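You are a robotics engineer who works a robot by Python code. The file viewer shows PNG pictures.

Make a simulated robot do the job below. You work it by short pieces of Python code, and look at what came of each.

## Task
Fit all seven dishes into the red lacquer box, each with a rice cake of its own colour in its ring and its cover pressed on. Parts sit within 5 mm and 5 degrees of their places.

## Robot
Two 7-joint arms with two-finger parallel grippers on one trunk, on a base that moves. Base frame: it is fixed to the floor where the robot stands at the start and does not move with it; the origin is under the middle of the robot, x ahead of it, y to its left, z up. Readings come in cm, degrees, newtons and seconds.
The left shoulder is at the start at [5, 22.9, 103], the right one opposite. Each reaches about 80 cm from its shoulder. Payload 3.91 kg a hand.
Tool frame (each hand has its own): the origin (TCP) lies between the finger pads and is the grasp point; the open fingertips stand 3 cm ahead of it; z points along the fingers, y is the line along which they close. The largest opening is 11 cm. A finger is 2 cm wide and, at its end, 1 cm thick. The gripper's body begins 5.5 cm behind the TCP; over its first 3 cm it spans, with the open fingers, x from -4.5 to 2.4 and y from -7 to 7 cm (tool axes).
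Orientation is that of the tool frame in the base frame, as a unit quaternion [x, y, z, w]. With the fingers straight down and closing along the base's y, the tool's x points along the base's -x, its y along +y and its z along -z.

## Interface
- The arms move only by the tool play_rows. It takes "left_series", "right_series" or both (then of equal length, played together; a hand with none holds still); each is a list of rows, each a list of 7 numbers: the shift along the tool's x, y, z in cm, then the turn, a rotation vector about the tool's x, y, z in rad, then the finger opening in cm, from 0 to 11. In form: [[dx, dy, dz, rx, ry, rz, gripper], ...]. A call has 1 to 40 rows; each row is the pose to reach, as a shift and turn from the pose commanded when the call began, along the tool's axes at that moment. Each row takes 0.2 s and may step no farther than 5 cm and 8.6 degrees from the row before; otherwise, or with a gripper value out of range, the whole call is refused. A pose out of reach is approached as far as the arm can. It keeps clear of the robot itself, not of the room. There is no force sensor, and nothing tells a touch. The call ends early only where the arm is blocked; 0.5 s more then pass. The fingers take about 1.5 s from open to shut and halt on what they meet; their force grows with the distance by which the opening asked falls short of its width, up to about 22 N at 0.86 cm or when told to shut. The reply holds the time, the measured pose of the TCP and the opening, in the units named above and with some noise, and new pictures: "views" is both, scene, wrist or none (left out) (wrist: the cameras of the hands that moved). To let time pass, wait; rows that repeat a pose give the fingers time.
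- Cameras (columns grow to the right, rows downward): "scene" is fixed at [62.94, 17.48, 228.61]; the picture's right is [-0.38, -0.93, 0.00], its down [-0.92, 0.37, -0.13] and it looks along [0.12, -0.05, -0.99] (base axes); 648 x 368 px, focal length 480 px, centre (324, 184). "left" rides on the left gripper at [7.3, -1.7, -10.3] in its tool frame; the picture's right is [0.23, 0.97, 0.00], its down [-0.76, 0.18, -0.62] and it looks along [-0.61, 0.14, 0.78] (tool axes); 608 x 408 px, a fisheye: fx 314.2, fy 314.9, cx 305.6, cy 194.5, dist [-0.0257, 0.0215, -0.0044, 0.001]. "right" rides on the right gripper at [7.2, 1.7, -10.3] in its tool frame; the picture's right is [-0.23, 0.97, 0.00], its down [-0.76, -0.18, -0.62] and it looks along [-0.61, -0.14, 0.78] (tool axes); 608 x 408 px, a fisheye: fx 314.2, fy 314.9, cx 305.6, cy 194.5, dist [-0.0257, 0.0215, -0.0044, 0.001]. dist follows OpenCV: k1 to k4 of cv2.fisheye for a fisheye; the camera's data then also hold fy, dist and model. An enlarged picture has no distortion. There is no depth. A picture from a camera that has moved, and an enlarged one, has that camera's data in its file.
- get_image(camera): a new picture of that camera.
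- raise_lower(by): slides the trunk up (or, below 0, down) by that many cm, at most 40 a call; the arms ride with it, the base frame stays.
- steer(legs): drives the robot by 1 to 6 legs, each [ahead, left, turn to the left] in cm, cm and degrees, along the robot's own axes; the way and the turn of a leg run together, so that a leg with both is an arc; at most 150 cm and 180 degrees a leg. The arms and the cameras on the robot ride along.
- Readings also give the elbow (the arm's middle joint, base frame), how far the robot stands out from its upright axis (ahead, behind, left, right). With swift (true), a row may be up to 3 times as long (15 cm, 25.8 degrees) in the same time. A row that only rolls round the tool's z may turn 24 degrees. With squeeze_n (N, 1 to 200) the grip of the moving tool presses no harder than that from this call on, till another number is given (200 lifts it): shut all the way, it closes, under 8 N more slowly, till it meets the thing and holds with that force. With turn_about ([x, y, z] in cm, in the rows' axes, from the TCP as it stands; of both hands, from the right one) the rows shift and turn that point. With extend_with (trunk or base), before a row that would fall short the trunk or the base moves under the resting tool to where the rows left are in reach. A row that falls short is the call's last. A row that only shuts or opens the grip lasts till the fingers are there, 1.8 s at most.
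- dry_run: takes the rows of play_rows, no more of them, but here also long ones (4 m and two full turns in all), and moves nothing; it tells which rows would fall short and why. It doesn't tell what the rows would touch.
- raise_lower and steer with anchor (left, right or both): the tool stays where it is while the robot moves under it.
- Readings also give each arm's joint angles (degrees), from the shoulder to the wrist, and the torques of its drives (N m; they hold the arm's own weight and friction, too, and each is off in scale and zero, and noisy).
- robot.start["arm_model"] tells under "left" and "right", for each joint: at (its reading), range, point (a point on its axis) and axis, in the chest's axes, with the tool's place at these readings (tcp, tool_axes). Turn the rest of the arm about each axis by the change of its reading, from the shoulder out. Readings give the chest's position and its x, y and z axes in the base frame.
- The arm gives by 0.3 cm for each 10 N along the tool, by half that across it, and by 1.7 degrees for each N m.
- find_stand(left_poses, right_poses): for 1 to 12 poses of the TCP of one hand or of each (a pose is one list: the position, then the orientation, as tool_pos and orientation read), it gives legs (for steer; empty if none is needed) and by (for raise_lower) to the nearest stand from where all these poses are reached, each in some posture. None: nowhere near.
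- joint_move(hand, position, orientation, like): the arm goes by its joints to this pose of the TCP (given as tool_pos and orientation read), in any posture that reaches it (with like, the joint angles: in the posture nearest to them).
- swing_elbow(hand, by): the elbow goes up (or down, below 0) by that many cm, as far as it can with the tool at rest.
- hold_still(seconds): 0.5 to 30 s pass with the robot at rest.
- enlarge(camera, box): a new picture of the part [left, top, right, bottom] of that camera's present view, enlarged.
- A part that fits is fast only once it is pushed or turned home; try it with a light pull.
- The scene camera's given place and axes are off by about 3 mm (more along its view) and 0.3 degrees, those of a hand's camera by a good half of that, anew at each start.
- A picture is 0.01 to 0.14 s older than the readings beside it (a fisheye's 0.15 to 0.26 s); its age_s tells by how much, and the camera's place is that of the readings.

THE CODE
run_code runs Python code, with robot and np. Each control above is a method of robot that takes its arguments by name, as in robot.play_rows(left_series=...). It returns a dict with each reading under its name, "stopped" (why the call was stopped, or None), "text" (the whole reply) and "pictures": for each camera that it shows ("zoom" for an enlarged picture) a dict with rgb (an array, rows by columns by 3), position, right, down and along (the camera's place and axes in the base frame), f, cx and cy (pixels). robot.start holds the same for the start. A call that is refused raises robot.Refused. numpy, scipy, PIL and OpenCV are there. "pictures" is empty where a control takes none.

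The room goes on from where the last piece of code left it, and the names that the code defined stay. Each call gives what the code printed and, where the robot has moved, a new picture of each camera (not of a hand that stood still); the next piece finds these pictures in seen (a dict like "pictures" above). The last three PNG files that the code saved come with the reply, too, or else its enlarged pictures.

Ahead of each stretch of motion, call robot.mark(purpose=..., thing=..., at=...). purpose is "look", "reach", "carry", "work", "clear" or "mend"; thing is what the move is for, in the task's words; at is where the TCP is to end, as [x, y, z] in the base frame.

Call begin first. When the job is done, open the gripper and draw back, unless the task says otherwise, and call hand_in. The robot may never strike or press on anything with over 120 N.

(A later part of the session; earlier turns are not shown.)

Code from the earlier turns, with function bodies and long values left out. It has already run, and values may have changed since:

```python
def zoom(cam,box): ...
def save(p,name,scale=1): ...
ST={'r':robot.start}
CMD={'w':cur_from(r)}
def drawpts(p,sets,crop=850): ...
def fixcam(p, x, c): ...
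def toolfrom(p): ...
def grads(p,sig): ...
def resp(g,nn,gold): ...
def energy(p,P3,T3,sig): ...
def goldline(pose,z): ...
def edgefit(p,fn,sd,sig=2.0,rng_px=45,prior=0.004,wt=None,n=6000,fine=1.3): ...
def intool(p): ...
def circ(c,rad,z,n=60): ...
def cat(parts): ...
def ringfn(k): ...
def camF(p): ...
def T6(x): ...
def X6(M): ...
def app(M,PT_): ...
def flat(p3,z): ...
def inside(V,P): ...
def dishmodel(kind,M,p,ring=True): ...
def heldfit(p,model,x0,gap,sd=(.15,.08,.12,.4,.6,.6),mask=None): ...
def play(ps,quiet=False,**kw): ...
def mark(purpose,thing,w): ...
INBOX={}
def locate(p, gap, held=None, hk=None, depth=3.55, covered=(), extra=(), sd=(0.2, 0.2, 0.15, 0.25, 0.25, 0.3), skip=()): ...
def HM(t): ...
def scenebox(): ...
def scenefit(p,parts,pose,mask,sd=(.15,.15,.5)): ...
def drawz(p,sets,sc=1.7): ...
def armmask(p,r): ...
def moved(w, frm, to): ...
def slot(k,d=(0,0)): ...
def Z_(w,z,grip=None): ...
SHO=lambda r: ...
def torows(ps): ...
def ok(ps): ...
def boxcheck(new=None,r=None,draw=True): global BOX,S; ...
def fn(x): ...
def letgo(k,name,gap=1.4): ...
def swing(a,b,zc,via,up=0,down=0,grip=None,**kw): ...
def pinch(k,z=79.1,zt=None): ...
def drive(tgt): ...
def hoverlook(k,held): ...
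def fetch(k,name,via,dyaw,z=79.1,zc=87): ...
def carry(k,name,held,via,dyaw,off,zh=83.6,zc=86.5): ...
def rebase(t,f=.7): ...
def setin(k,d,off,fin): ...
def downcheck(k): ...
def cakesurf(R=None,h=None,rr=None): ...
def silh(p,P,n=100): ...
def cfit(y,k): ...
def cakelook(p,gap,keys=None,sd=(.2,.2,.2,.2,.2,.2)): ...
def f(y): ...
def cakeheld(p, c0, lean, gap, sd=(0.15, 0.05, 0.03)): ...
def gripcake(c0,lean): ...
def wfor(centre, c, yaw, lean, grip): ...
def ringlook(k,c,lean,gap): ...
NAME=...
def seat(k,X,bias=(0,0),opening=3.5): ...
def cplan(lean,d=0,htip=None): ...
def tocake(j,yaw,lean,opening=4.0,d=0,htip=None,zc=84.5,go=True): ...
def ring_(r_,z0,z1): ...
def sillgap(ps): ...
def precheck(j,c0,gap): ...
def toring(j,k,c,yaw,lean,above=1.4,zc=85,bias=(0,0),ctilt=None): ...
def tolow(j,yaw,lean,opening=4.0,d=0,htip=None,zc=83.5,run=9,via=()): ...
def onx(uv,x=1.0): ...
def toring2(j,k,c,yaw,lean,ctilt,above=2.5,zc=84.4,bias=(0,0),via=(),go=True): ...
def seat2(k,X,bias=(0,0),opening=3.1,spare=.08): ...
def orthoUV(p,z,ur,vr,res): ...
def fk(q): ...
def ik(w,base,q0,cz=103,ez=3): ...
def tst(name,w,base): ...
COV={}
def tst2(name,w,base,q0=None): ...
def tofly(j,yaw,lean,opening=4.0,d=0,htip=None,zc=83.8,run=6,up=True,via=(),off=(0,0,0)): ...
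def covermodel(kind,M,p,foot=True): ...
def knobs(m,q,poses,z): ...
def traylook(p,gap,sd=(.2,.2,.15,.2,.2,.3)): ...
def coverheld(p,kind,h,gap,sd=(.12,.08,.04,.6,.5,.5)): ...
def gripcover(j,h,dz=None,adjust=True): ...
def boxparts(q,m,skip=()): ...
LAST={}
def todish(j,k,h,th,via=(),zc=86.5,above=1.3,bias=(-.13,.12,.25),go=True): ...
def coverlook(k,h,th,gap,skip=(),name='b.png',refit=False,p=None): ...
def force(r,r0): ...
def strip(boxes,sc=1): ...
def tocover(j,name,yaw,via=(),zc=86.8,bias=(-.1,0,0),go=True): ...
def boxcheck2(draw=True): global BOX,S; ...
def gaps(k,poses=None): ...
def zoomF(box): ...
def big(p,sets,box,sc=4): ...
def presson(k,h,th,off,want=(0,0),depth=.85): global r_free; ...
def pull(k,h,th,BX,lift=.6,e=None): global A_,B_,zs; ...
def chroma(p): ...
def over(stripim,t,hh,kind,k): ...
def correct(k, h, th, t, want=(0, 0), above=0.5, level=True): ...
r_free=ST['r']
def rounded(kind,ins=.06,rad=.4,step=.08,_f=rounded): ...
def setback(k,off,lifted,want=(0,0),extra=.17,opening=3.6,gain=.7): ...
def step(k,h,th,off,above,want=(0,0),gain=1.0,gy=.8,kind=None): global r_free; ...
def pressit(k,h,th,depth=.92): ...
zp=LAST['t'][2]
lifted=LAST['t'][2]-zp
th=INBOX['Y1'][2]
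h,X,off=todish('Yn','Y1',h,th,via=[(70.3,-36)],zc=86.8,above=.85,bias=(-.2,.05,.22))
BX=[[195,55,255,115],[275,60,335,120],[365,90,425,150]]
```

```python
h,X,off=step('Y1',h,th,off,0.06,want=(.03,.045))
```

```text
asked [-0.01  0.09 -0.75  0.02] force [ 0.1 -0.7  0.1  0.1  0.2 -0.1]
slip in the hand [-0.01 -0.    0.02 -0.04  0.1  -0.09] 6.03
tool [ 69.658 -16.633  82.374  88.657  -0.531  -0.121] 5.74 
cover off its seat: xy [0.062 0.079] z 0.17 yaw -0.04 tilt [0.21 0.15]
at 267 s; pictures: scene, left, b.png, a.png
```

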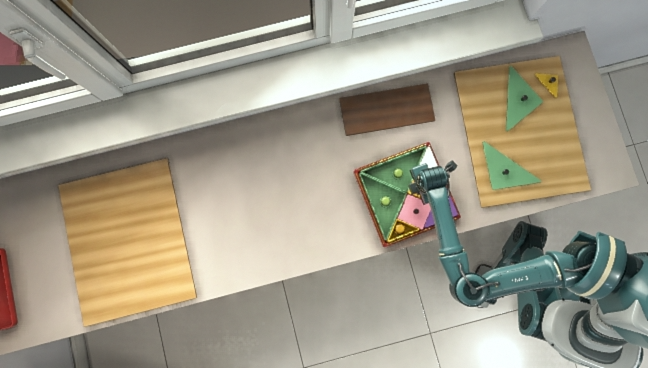

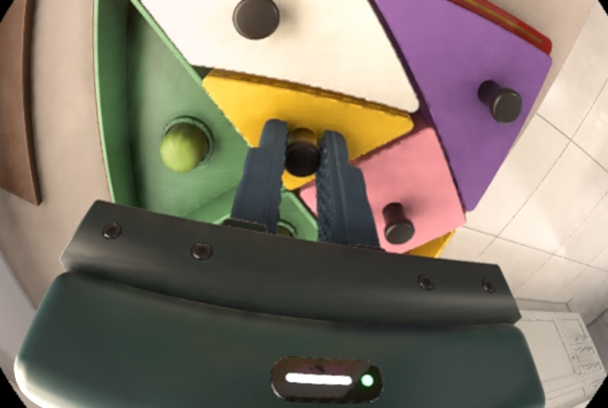

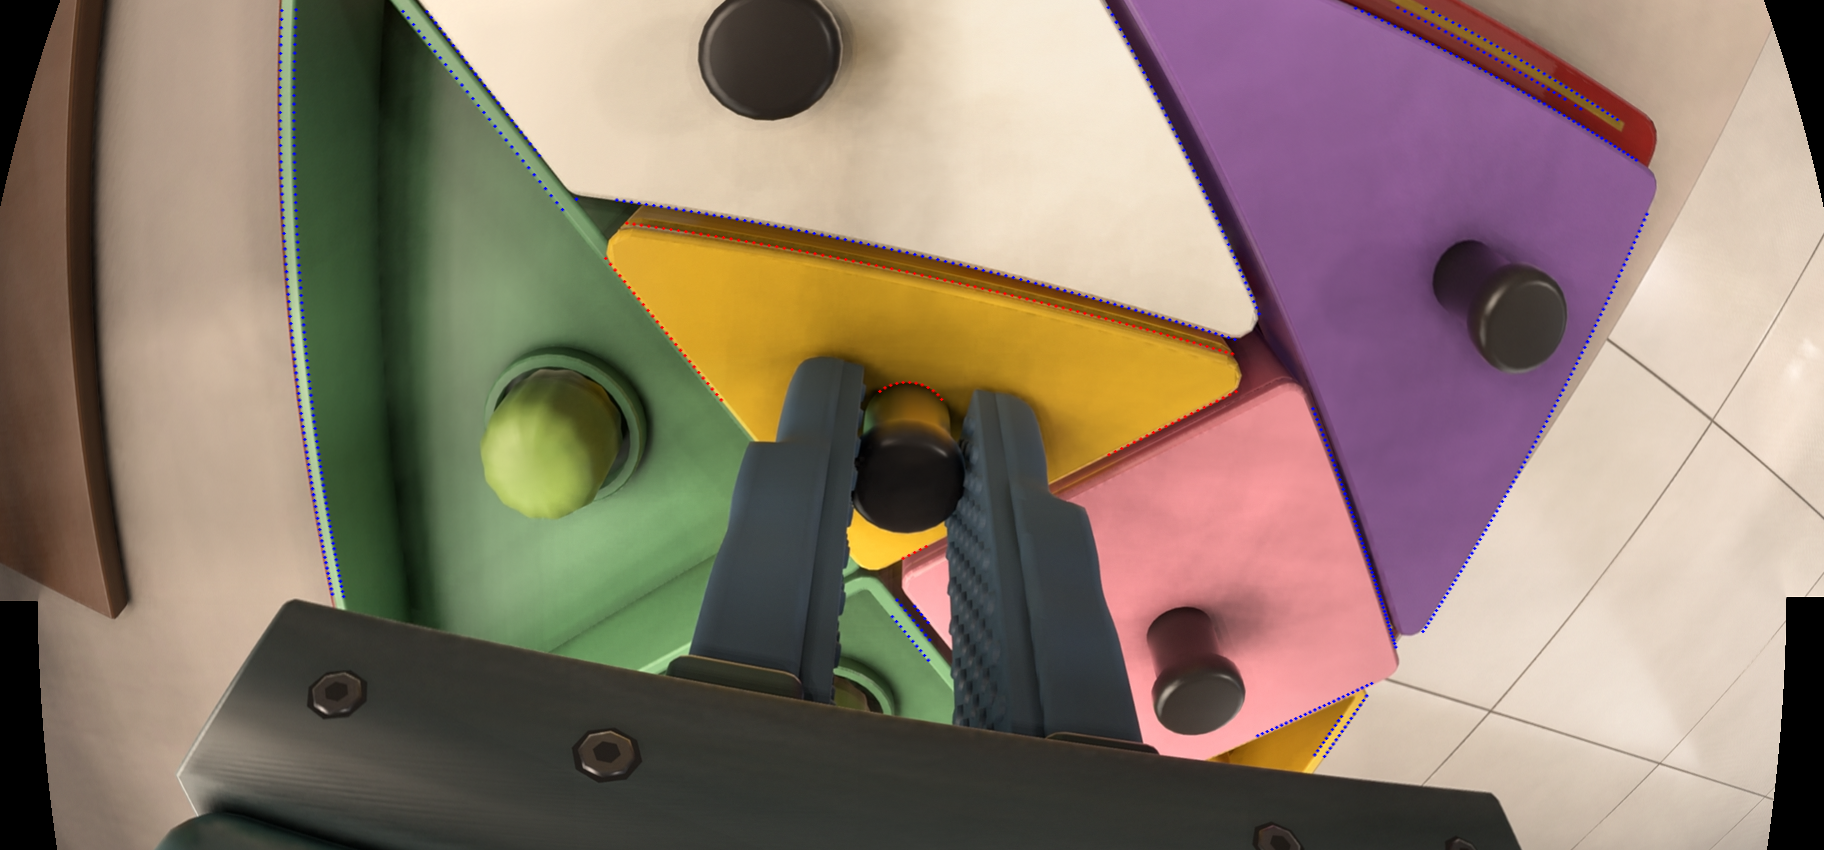

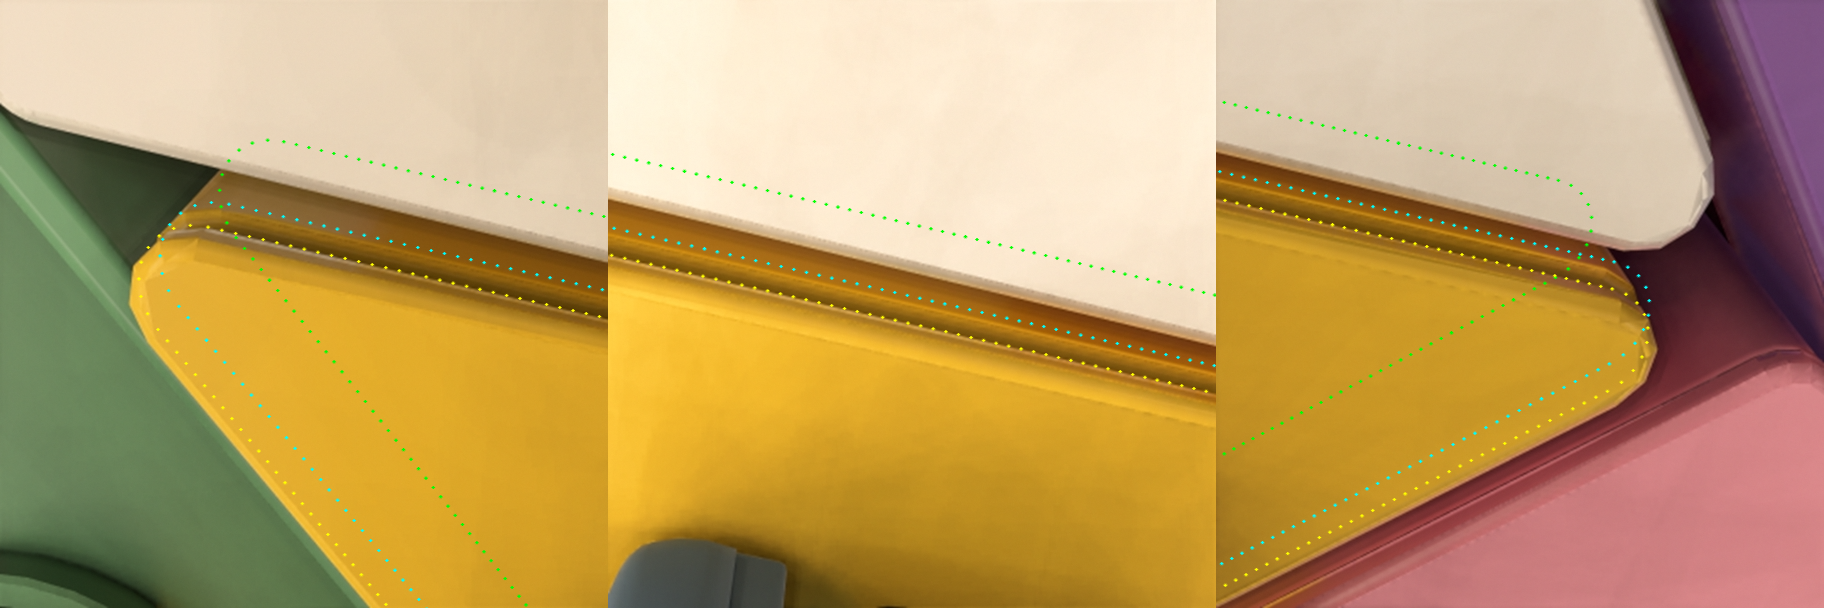

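```python
h,X,off=pressit('Y1',h,th,depth=1.05); zp=LAST['t'][2]
h,X,off=pull('Y1',h,th,BX,lift=.65,e=-.4); lifted=LAST['t'][2]-zp
```

```text
pressed: force [  0.2  -2.8 -21.2   0.3  -0.1  -0. ]
slip in the hand [-0.01 -0.01  0.02 -0.06 -0.02  0.03] 6.03
tool [ 69.625 -16.689  82.139  88.639  -0.448  -0.342] 5.49 
cover off its seat: xy [0.042 0.028] z -0.07 yaw -0.06 tilt [ 0.13 -0.08]
sank by 0.23
force [ 0.  -0.1  1.5 -0.   0.1 -0. ]
slip in the hand [-0.    0.02  0.03 -0.08  0.01  0.04] 6.32
tool [ 69.636 -16.645  82.619  88.662  -0.526  -0.054] 5.34 
cover off its seat: xy [0.035 0.067] z 0.41 yaw -0.03 tilt [0.21 0.21]
lifted by 0.48
at 269 s; pictures: scene, left, c.png, a.png, b.png
```

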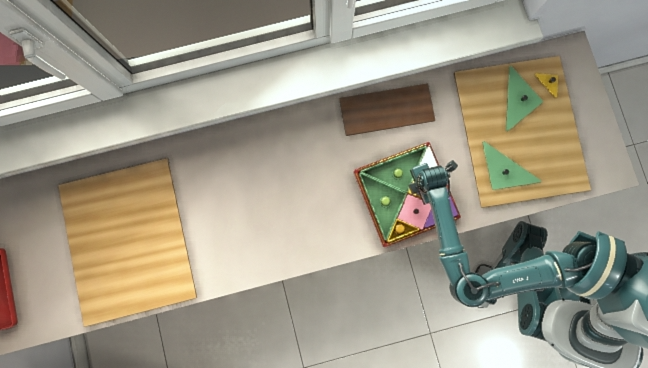

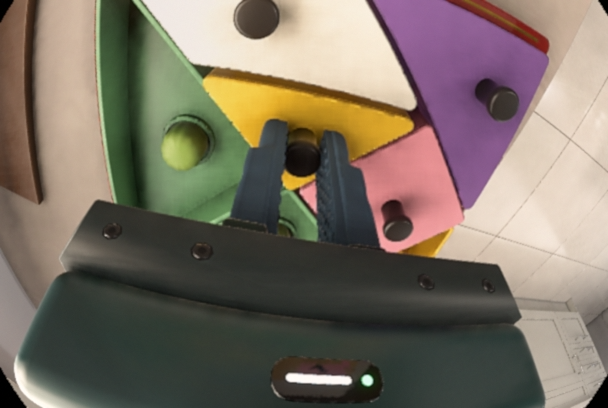

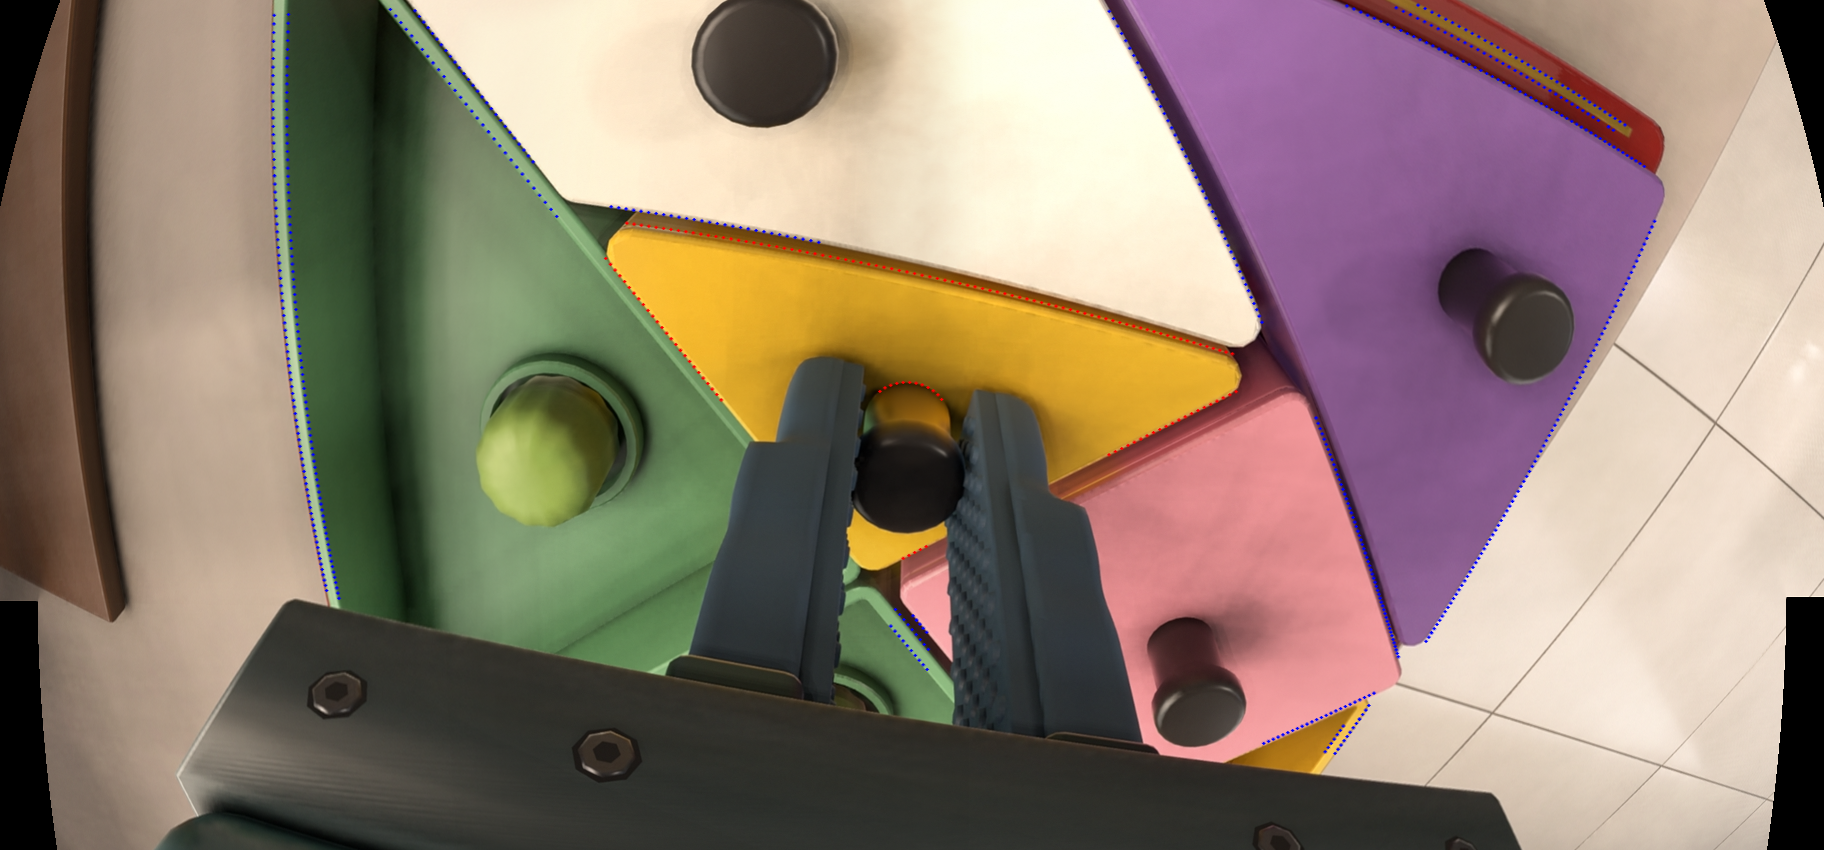

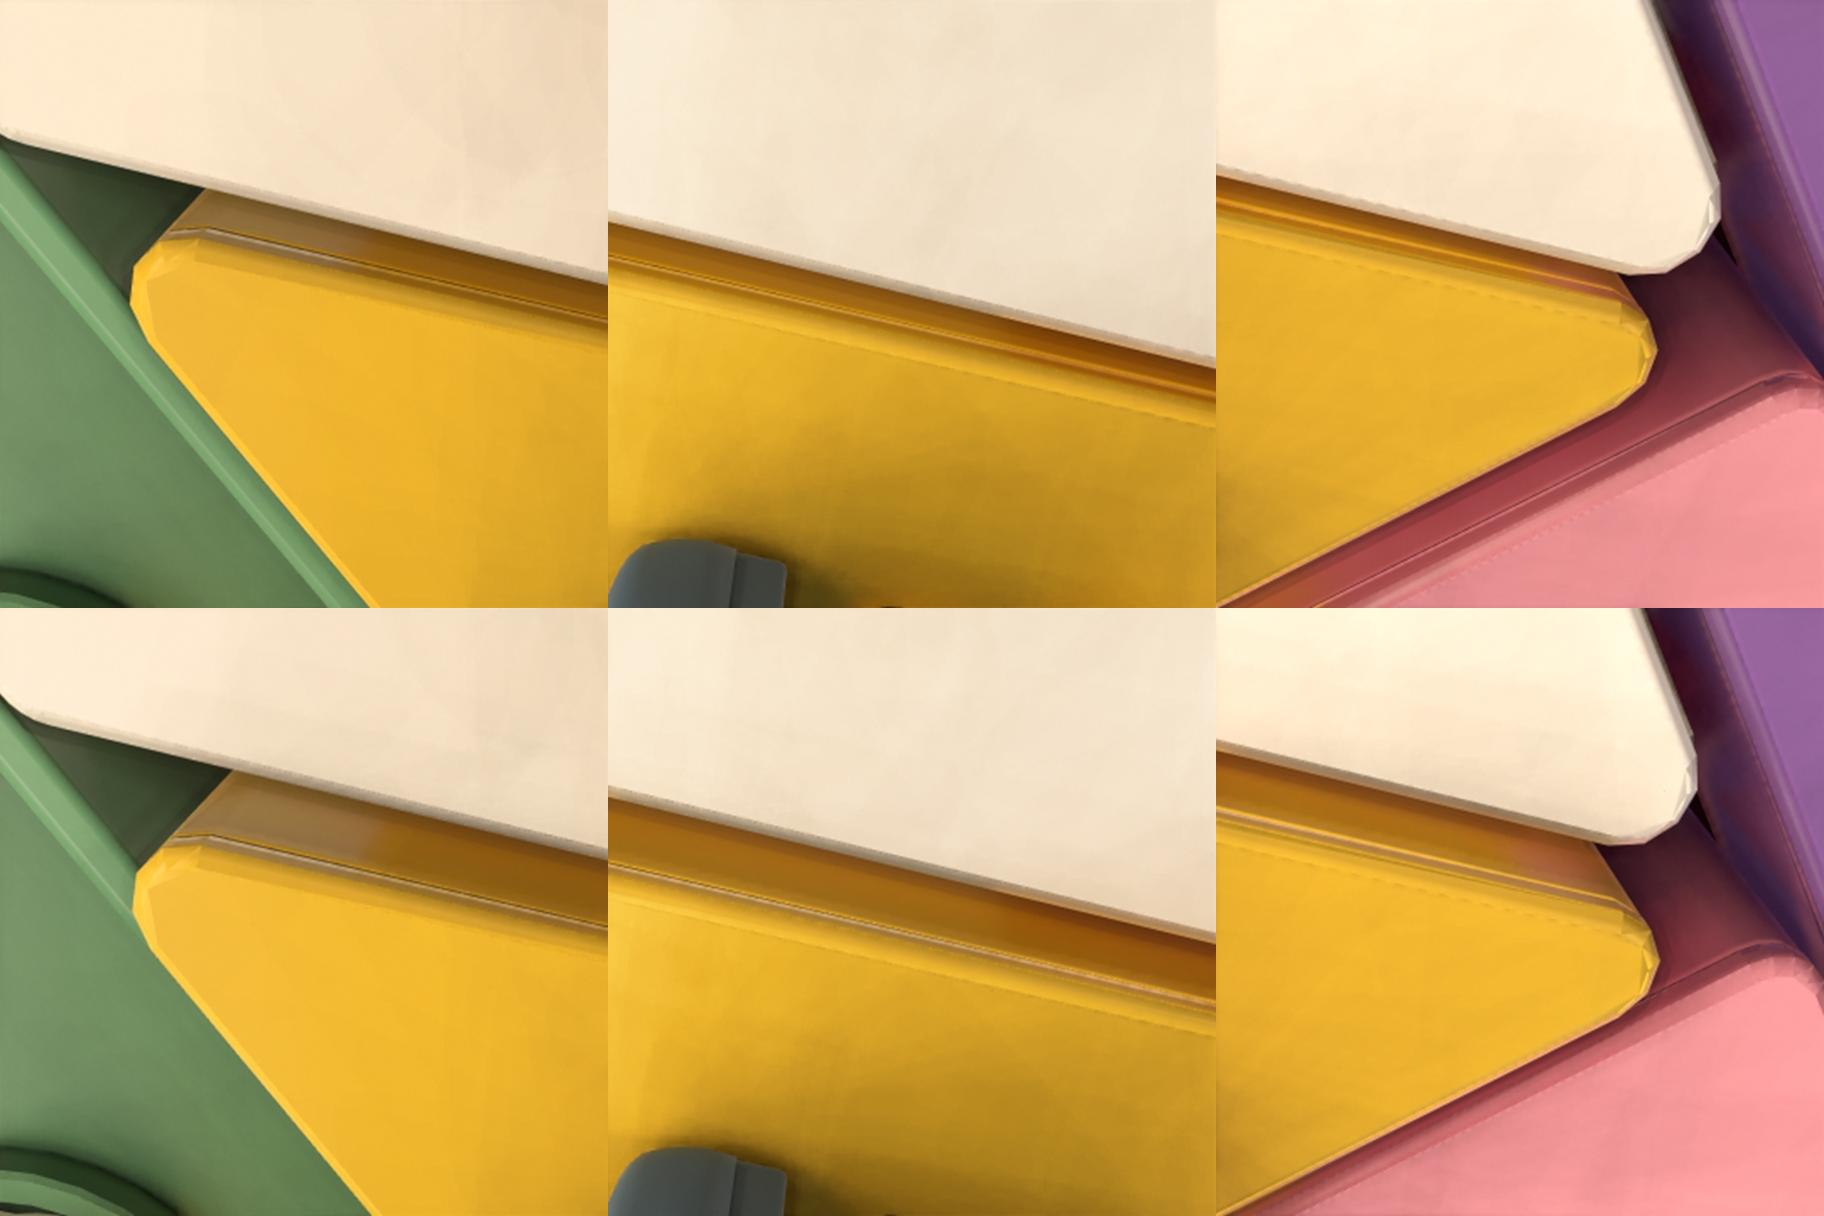

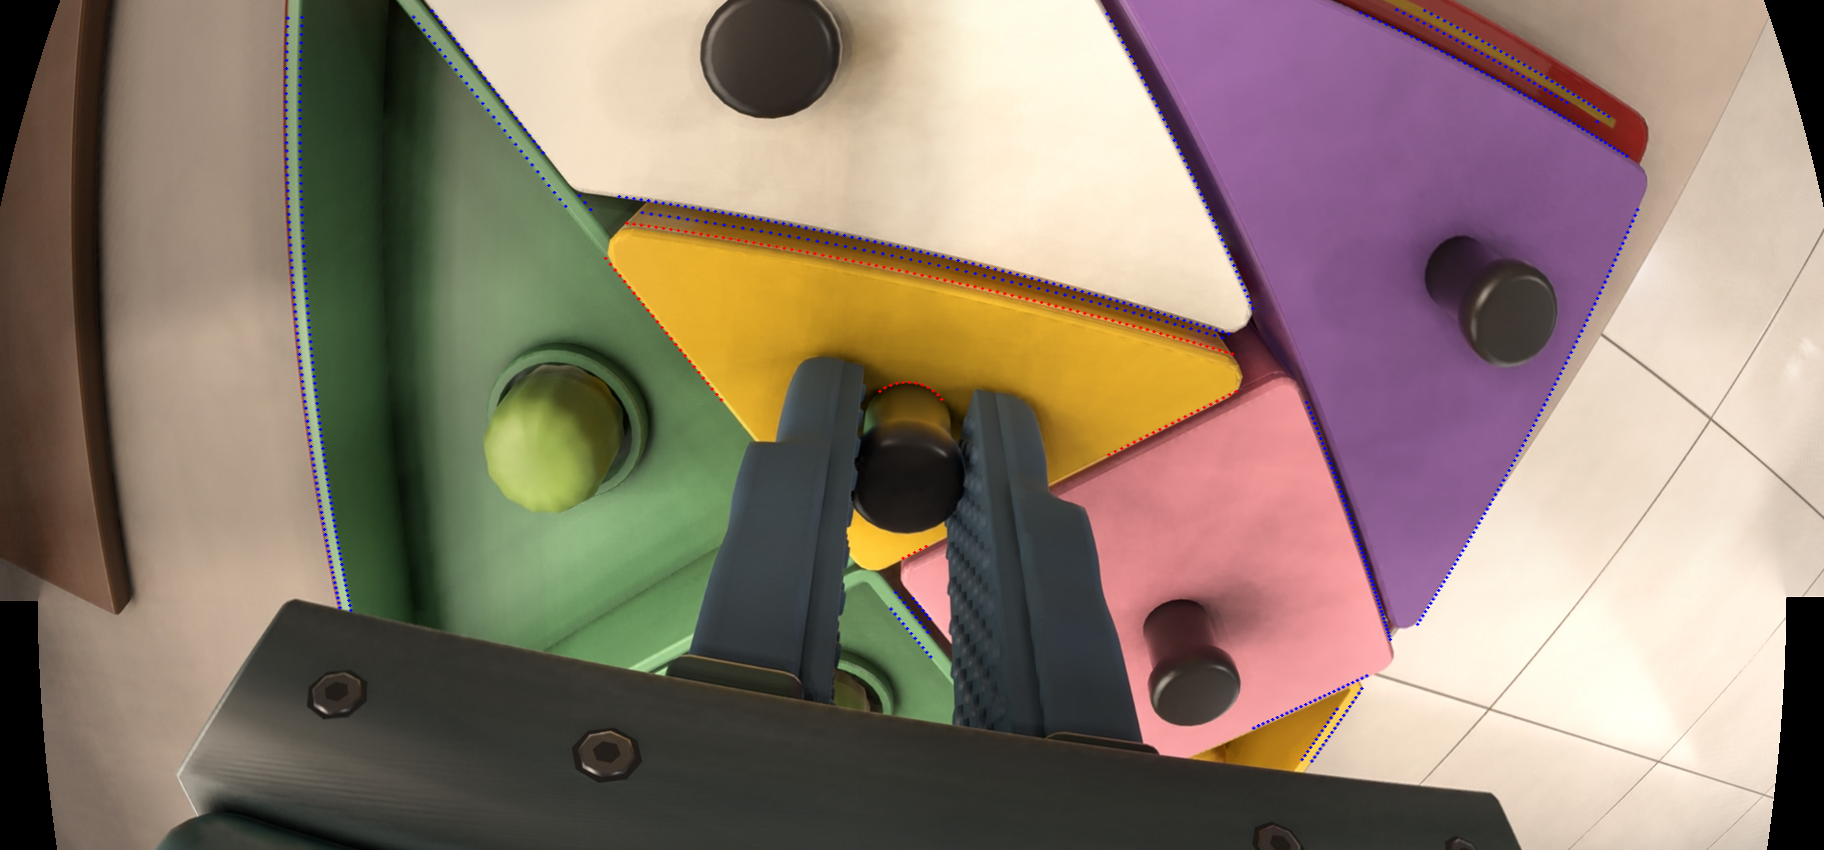

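```python
setback('Y1',off,lifted+.1,want=(-.22,0),extra=.18,gain=.9)
h=tocover('Yf','yellow',COV['Yf'][2]+180,bias=(-.15,.08,.12),zc=86.3,via=[(78,-45)])
boxcheck2()
for k in INBOX: print(k,gaps(k))
```

```text
force [-1.8 -0.7  1.5  0.3 -0.2 -0. ] let go at [ 69.42 -16.65  82.19] seat z 82.17 gap 3.59
to [ 85.86 -72.37  78.94 106.87   0.     3.8 ] 21 rows; sill 1.9
[[ 69.2 -16.7  84.8  89.    0.    3.6]
 [ 69.7 -18.4  86.3  89.6   0.    3.6]
 [ 70.9 -22.1  86.3  90.8   0.    3.6]
 [ 72.1 -26.1  86.3  92.    0.    3.7]
 [ 73.4 -30.1  86.3  93.3   0.    3.7]
 [ 84.1 -66.2  86.3 104.9   0.    3.8]
 [ 85.1 -69.7  86.  106.    0.    3.8]
 [ 85.7 -71.9  84.1 106.7   0.    3.8]
 [ 85.9 -72.4  81.9 106.9   0.    3.8]
 [ 85.9 -72.4  80.2 106.9   0.    3.8]
 [ 85.9 -72.4  79.2 106.9   0.    3.8]]
t 275.6 stopped None tcp [ 85.94 -72.24  79.16] yaw/lean/roll [106.67  -0.53  -0.25] gap 3.78 
 q [83.9, 36.1, -85.3, 43.9, -94.2, 86.6, -22.0] elbow [65.73, -49.92, 100.04] base [16.05, -57.35, -43.7] uv [ 23.33 -54.79] chest z 102.43
 cmd [ 85.86 -72.37  78.94 106.87   0.     3.8 ] err [0.08 0.13 0.22]
tool [ 85.844 -72.425  79.454 106.675  -1.223  -0.139] 5.52 cover in hand frame [   0.013   -0.146   -3.935 -179.809    1.223   -0.135]
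box [ 69.598 -13.219  -1.246] 4.7 0.88
G2 [ 69.811  -6.136 268.553] moved [-0. -0.  0.] off slot [ 0.06  0.06 -0.2 ] 6.1 1.0
Y2 [60.173 -6.857 -0.966] moved [-0. -0.  0.] off slot [-0.05  0.16  0.28] 7.4 0.98
G1 [ 76.633 -13.368 178.878] moved [ 0.    0.01 -0.03] off slot [0.01 0.   0.12] 6.2 0.93
WH [ 72.587 -22.41   88.355] moved [-0.   -0.01  0.09] off slot [ 0.19 -0.12 -0.4 ] 7.8 1.0
Y1 [ 69.411 -16.813  88.829] moved [-0.19 -0.11 -0.08] off slot [-0.11 -0.08  0.08] 7.3 1.0
PK [ 63.333 -13.03   44.105] moved [-0.  0. -0.] off slot [-0.27  0.05  0.35] 7.4 1.0
PU [ 60.858 -21.648 224.244] moved [-0.    0.   -0.01] off slot [-0.07 -0.13  0.49] 6.8 1.0
G2 {'Y2': (0.13, 0.16), 'G1': (0.06, 0.1), 'PK': (0.32, 0.36)}
Y2 {'G2': (0.13, 0.16), 'PK': (0.02, 0.03)}
G1 {'G2': (0.06, 0.1), 'WH': (0.09, 0.13), 'Y1': (0.26, 0.26)}
WH {'G1': (0.1, 0.13), 'Y1': (0.1, 0.14), 'PU': (0.24, 0.3)}
Y1 {'G1': (0.26, 0.26), 'WH': (0.1, 0.14), 'PK': (0.31, 0.33)}
PK {'G2': (0.32, 0.35), 'Y2': (0.02, 0.03), 'Y1': (0.31, 0.33), 'PU': (0.14, 0.15)}
PU {'WH': (0.25, 0.32), 'PK': (0.14, 0.15)}
at 276 s; pictures: scene, left, b.png, a.png
```

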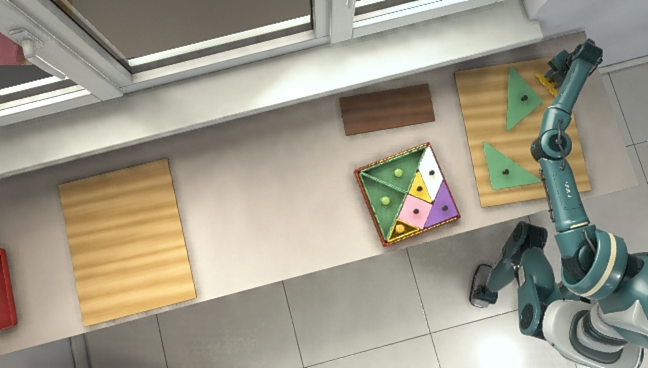

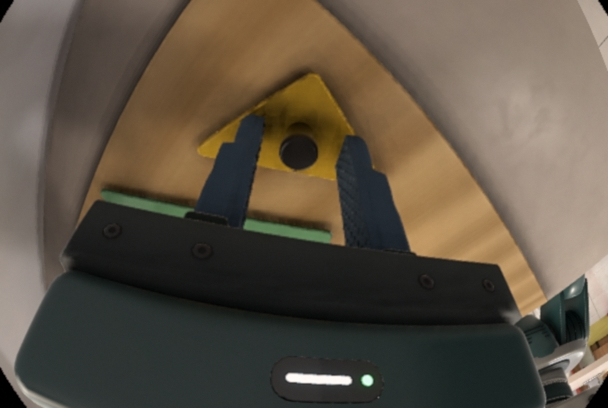

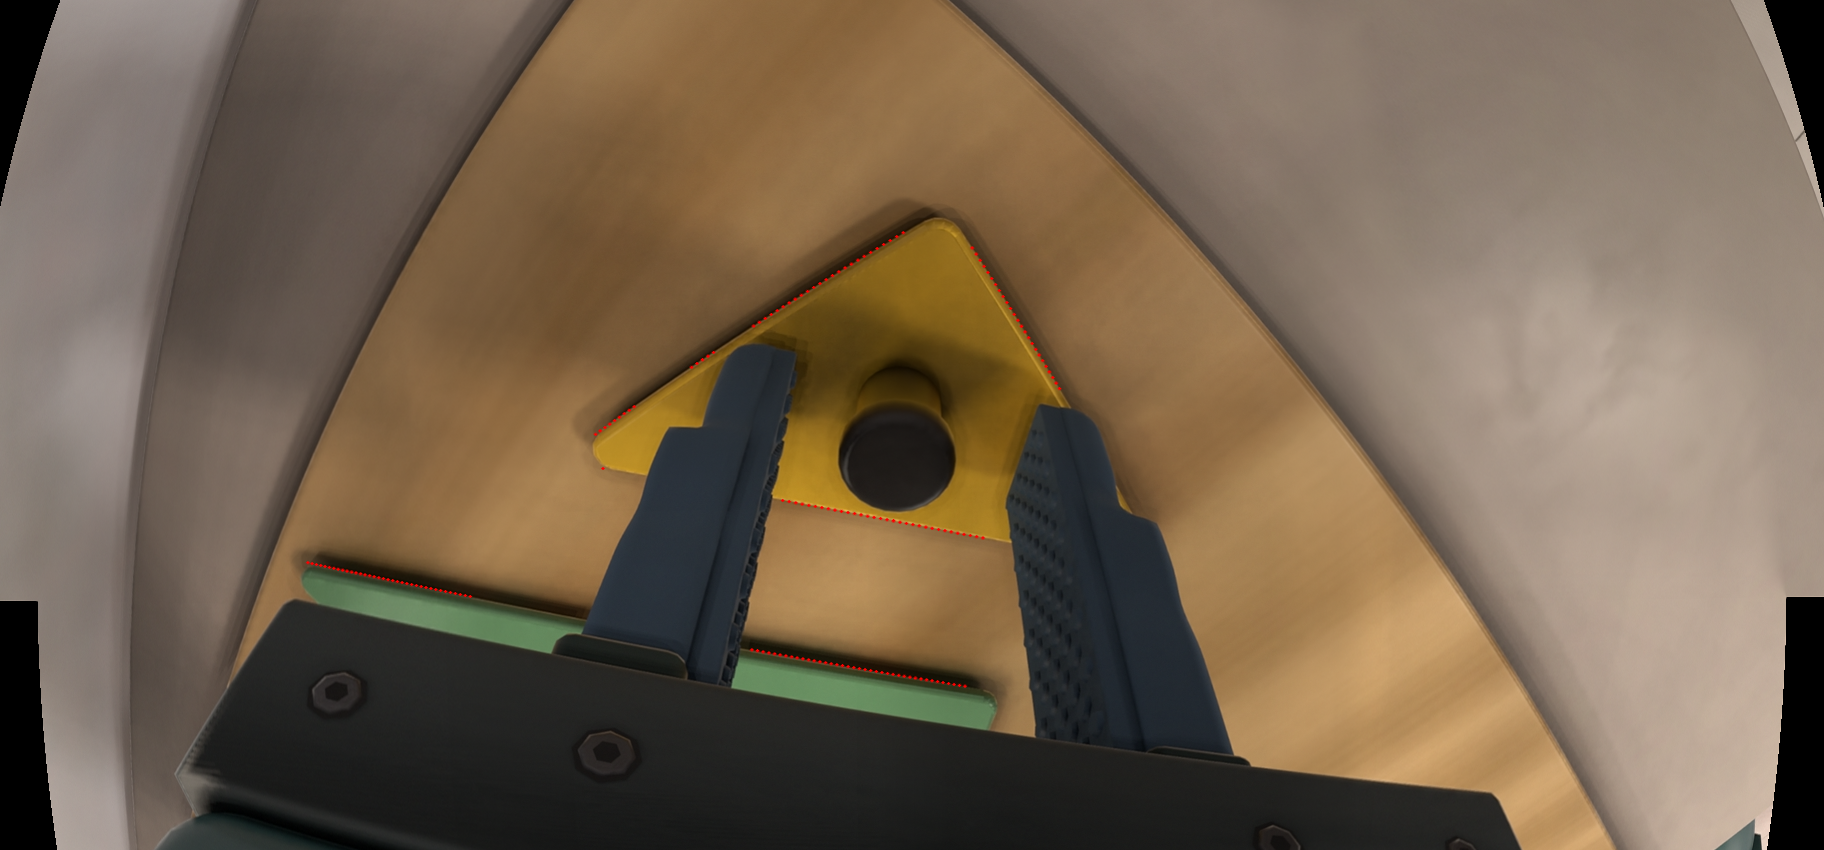

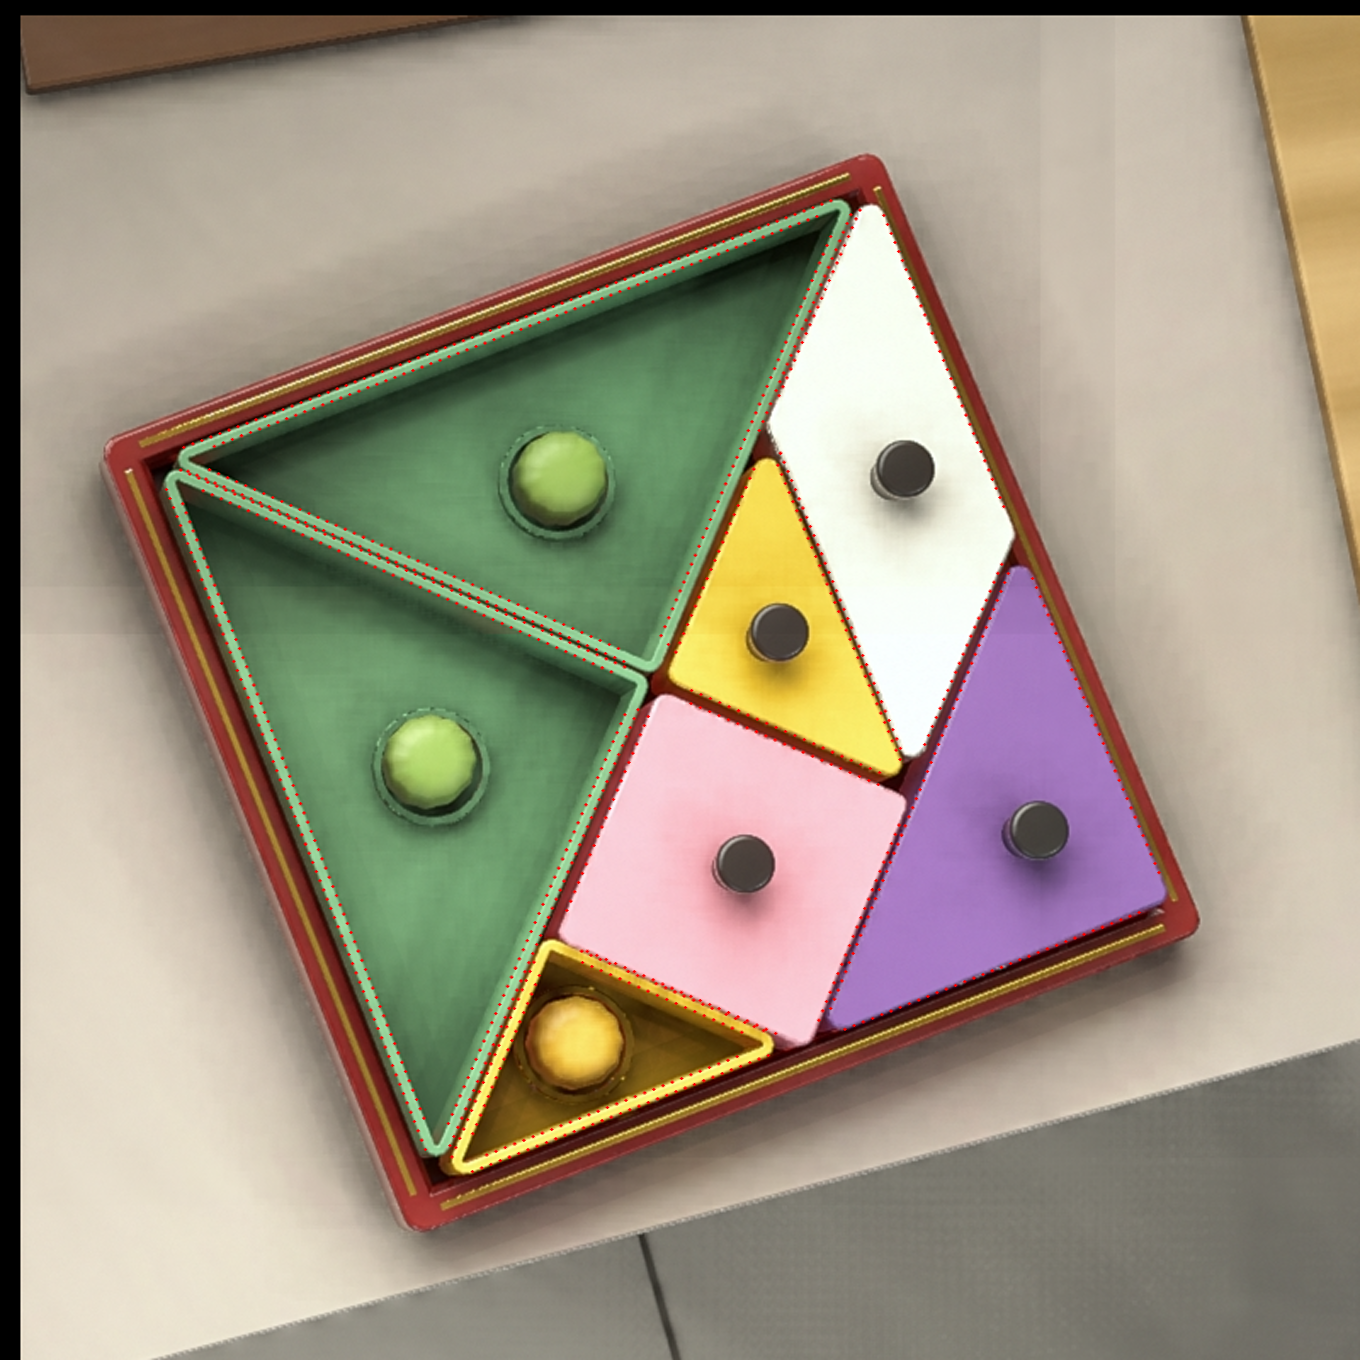

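```python
h[4]=.6
h,pg=gripcover('Yf',h,dz=-.33)
```

```text
t 276.8 stopped None tcp [ 86.01 -72.35  78.83] yaw/lean/roll [106.67  -0.53  -0.25] gap 1.64 
 q [83.5, 35.9, -85.3, 43.2, -94.2, 86.2, -22.4] elbow [65.28, -50.26, 99.53] base [16.05, -57.35, -43.7] uv [ 23.33 -54.79] chest z 102.43
 cmd [ 86.   -72.31  78.61 106.87   0.     0.  ] err [ 0.01 -0.04  0.22]
expected [   0.01    0.     -3.61 -179.81    0.6    -0.14] held [   0.015    0.006   -3.403 -179.859    0.631    0.28 ] 5.53
at 277 s; pictures: scene, left, c.png
```

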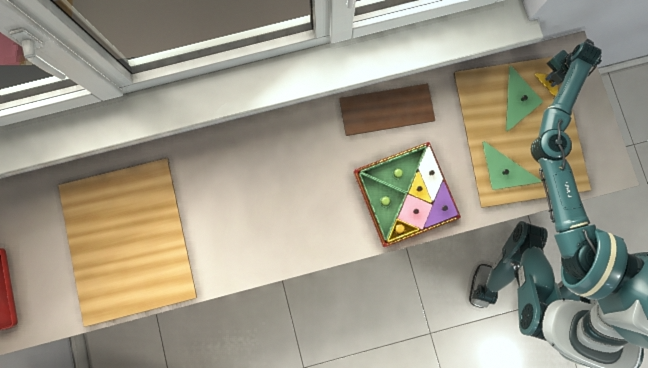

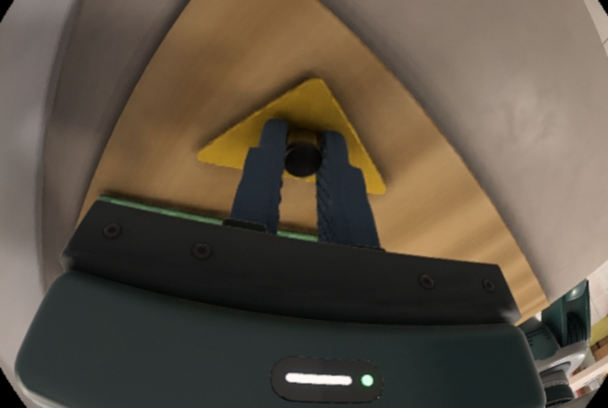

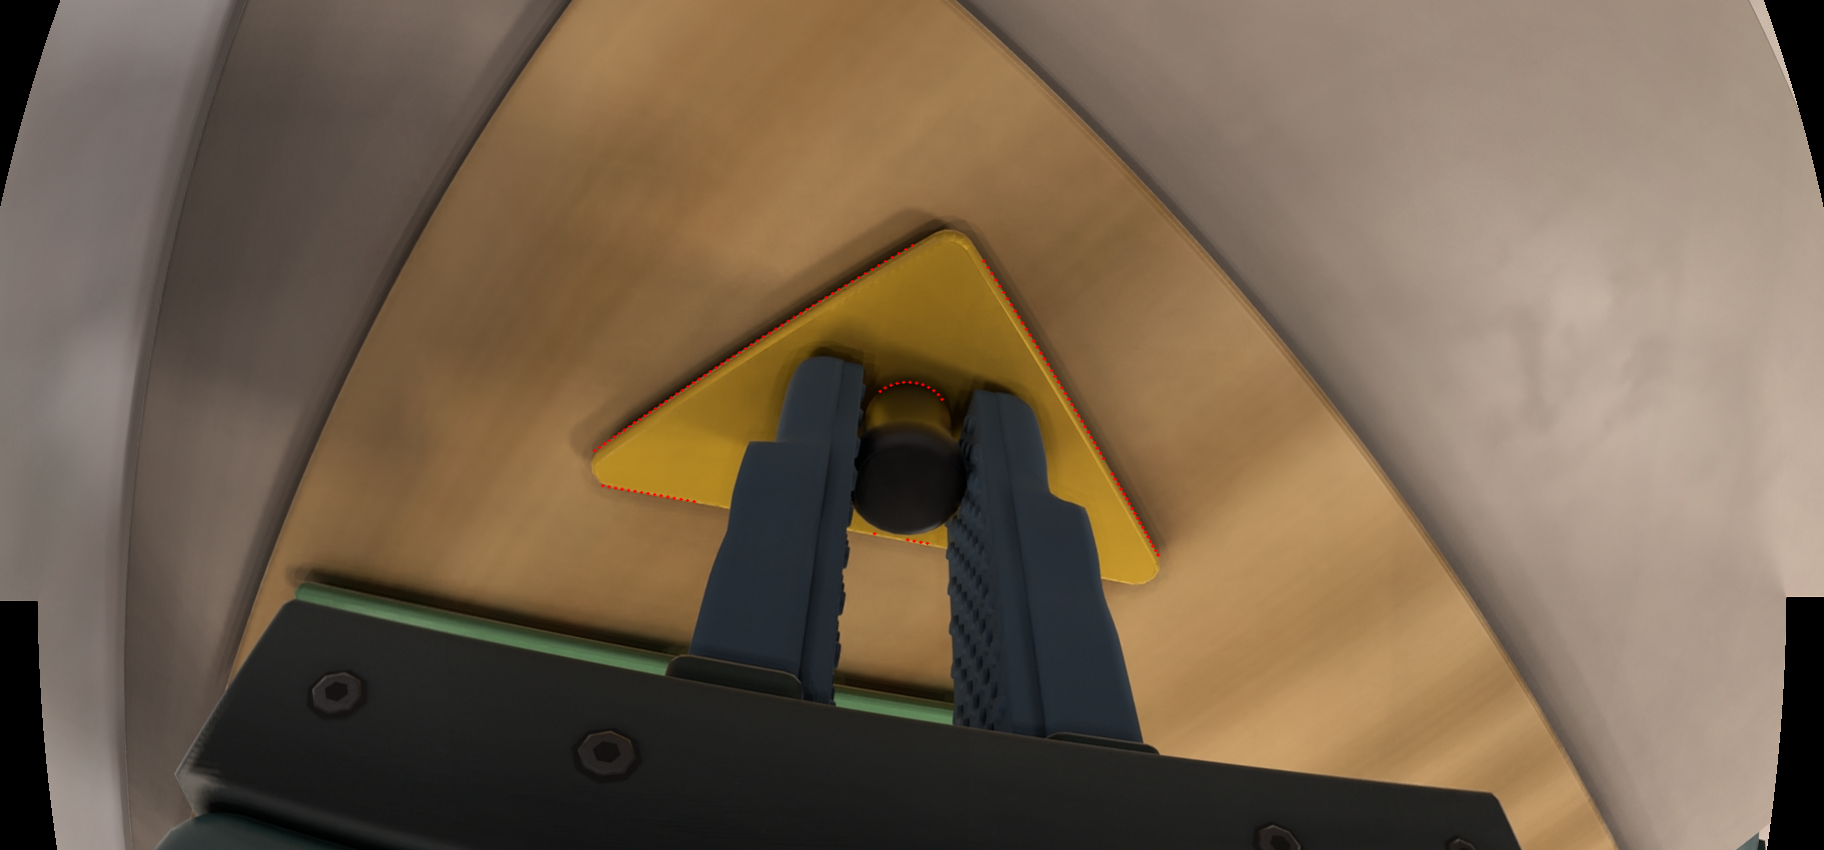

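```python
th=INBOX['Y2'][2]
h,X,off=todish('Yf','Y2',h,th,via=[(73,-35)],zc=87,above=.9,bias=(-.25,.03,.3))
BX=[[185,125,245,185],[285,55,345,115],[345,140,405,200]]; ZM=[zoom('left',b) for b in BX]
save(over(strip(BX),LAST['t'],h,'T','Y2'),'a.png')
```

```text
to [ 59.94  -6.82  83.35 179.19   0.     0.  ] 25 rows; sill 1.8
[[ 86.  -72.3  80.9 106.9   0.    0. ]
 [ 85.8 -71.9  83.6 107.3   0.    0. ]
 [ 85.  -69.6  86.3 109.9   0.    0. ]
 [ 83.8 -65.9  87.  113.9   0.    0. ]
 [ 82.4 -62.1  87.  118.    0.    0. ]
 [ 63.3 -14.   87.  171.1   0.    0. ]
 [ 61.9 -11.1  87.  174.3   0.    0. ]
 [ 60.9  -8.8  86.9 176.9   0.    0. ]
 [ 60.2  -7.3  85.8 178.6   0.    0. ]
 [ 60.   -6.9  84.5 179.1   0.    0. ]
 [ 59.9  -6.8  83.6 179.2   0.    0. ]]
t 282.3 stopped None tcp [60.37 -6.69 82.83] yaw/lean/roll [178.85  -0.23   0.23] gap 1.64 
 q [96.0, 145.3, -89.0, 92.6, -94.4, 94.5, -10.3] elbow [30.85, -13.31, 99.51] base [16.05, -57.35, -43.7] uv [ 23.33 -54.79] chest z 102.11
 cmd [ 59.94  -6.82  83.35 179.19   0.     0.  ] err [ 0.43  0.13 -0.52]
slip in the hand [ 0.02  0.01 -0.03 -0.09 -0.16 -0.12] 5.93
tool [ 60.363  -6.791  82.977 178.818   0.045   0.135] 5.99 
cover off its seat: xy [0.173 0.052] z 0.82 yaw -0.08 tilt [0.68 0.15]
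at 282 s; pictures: scene, left, b.png, a.png
```

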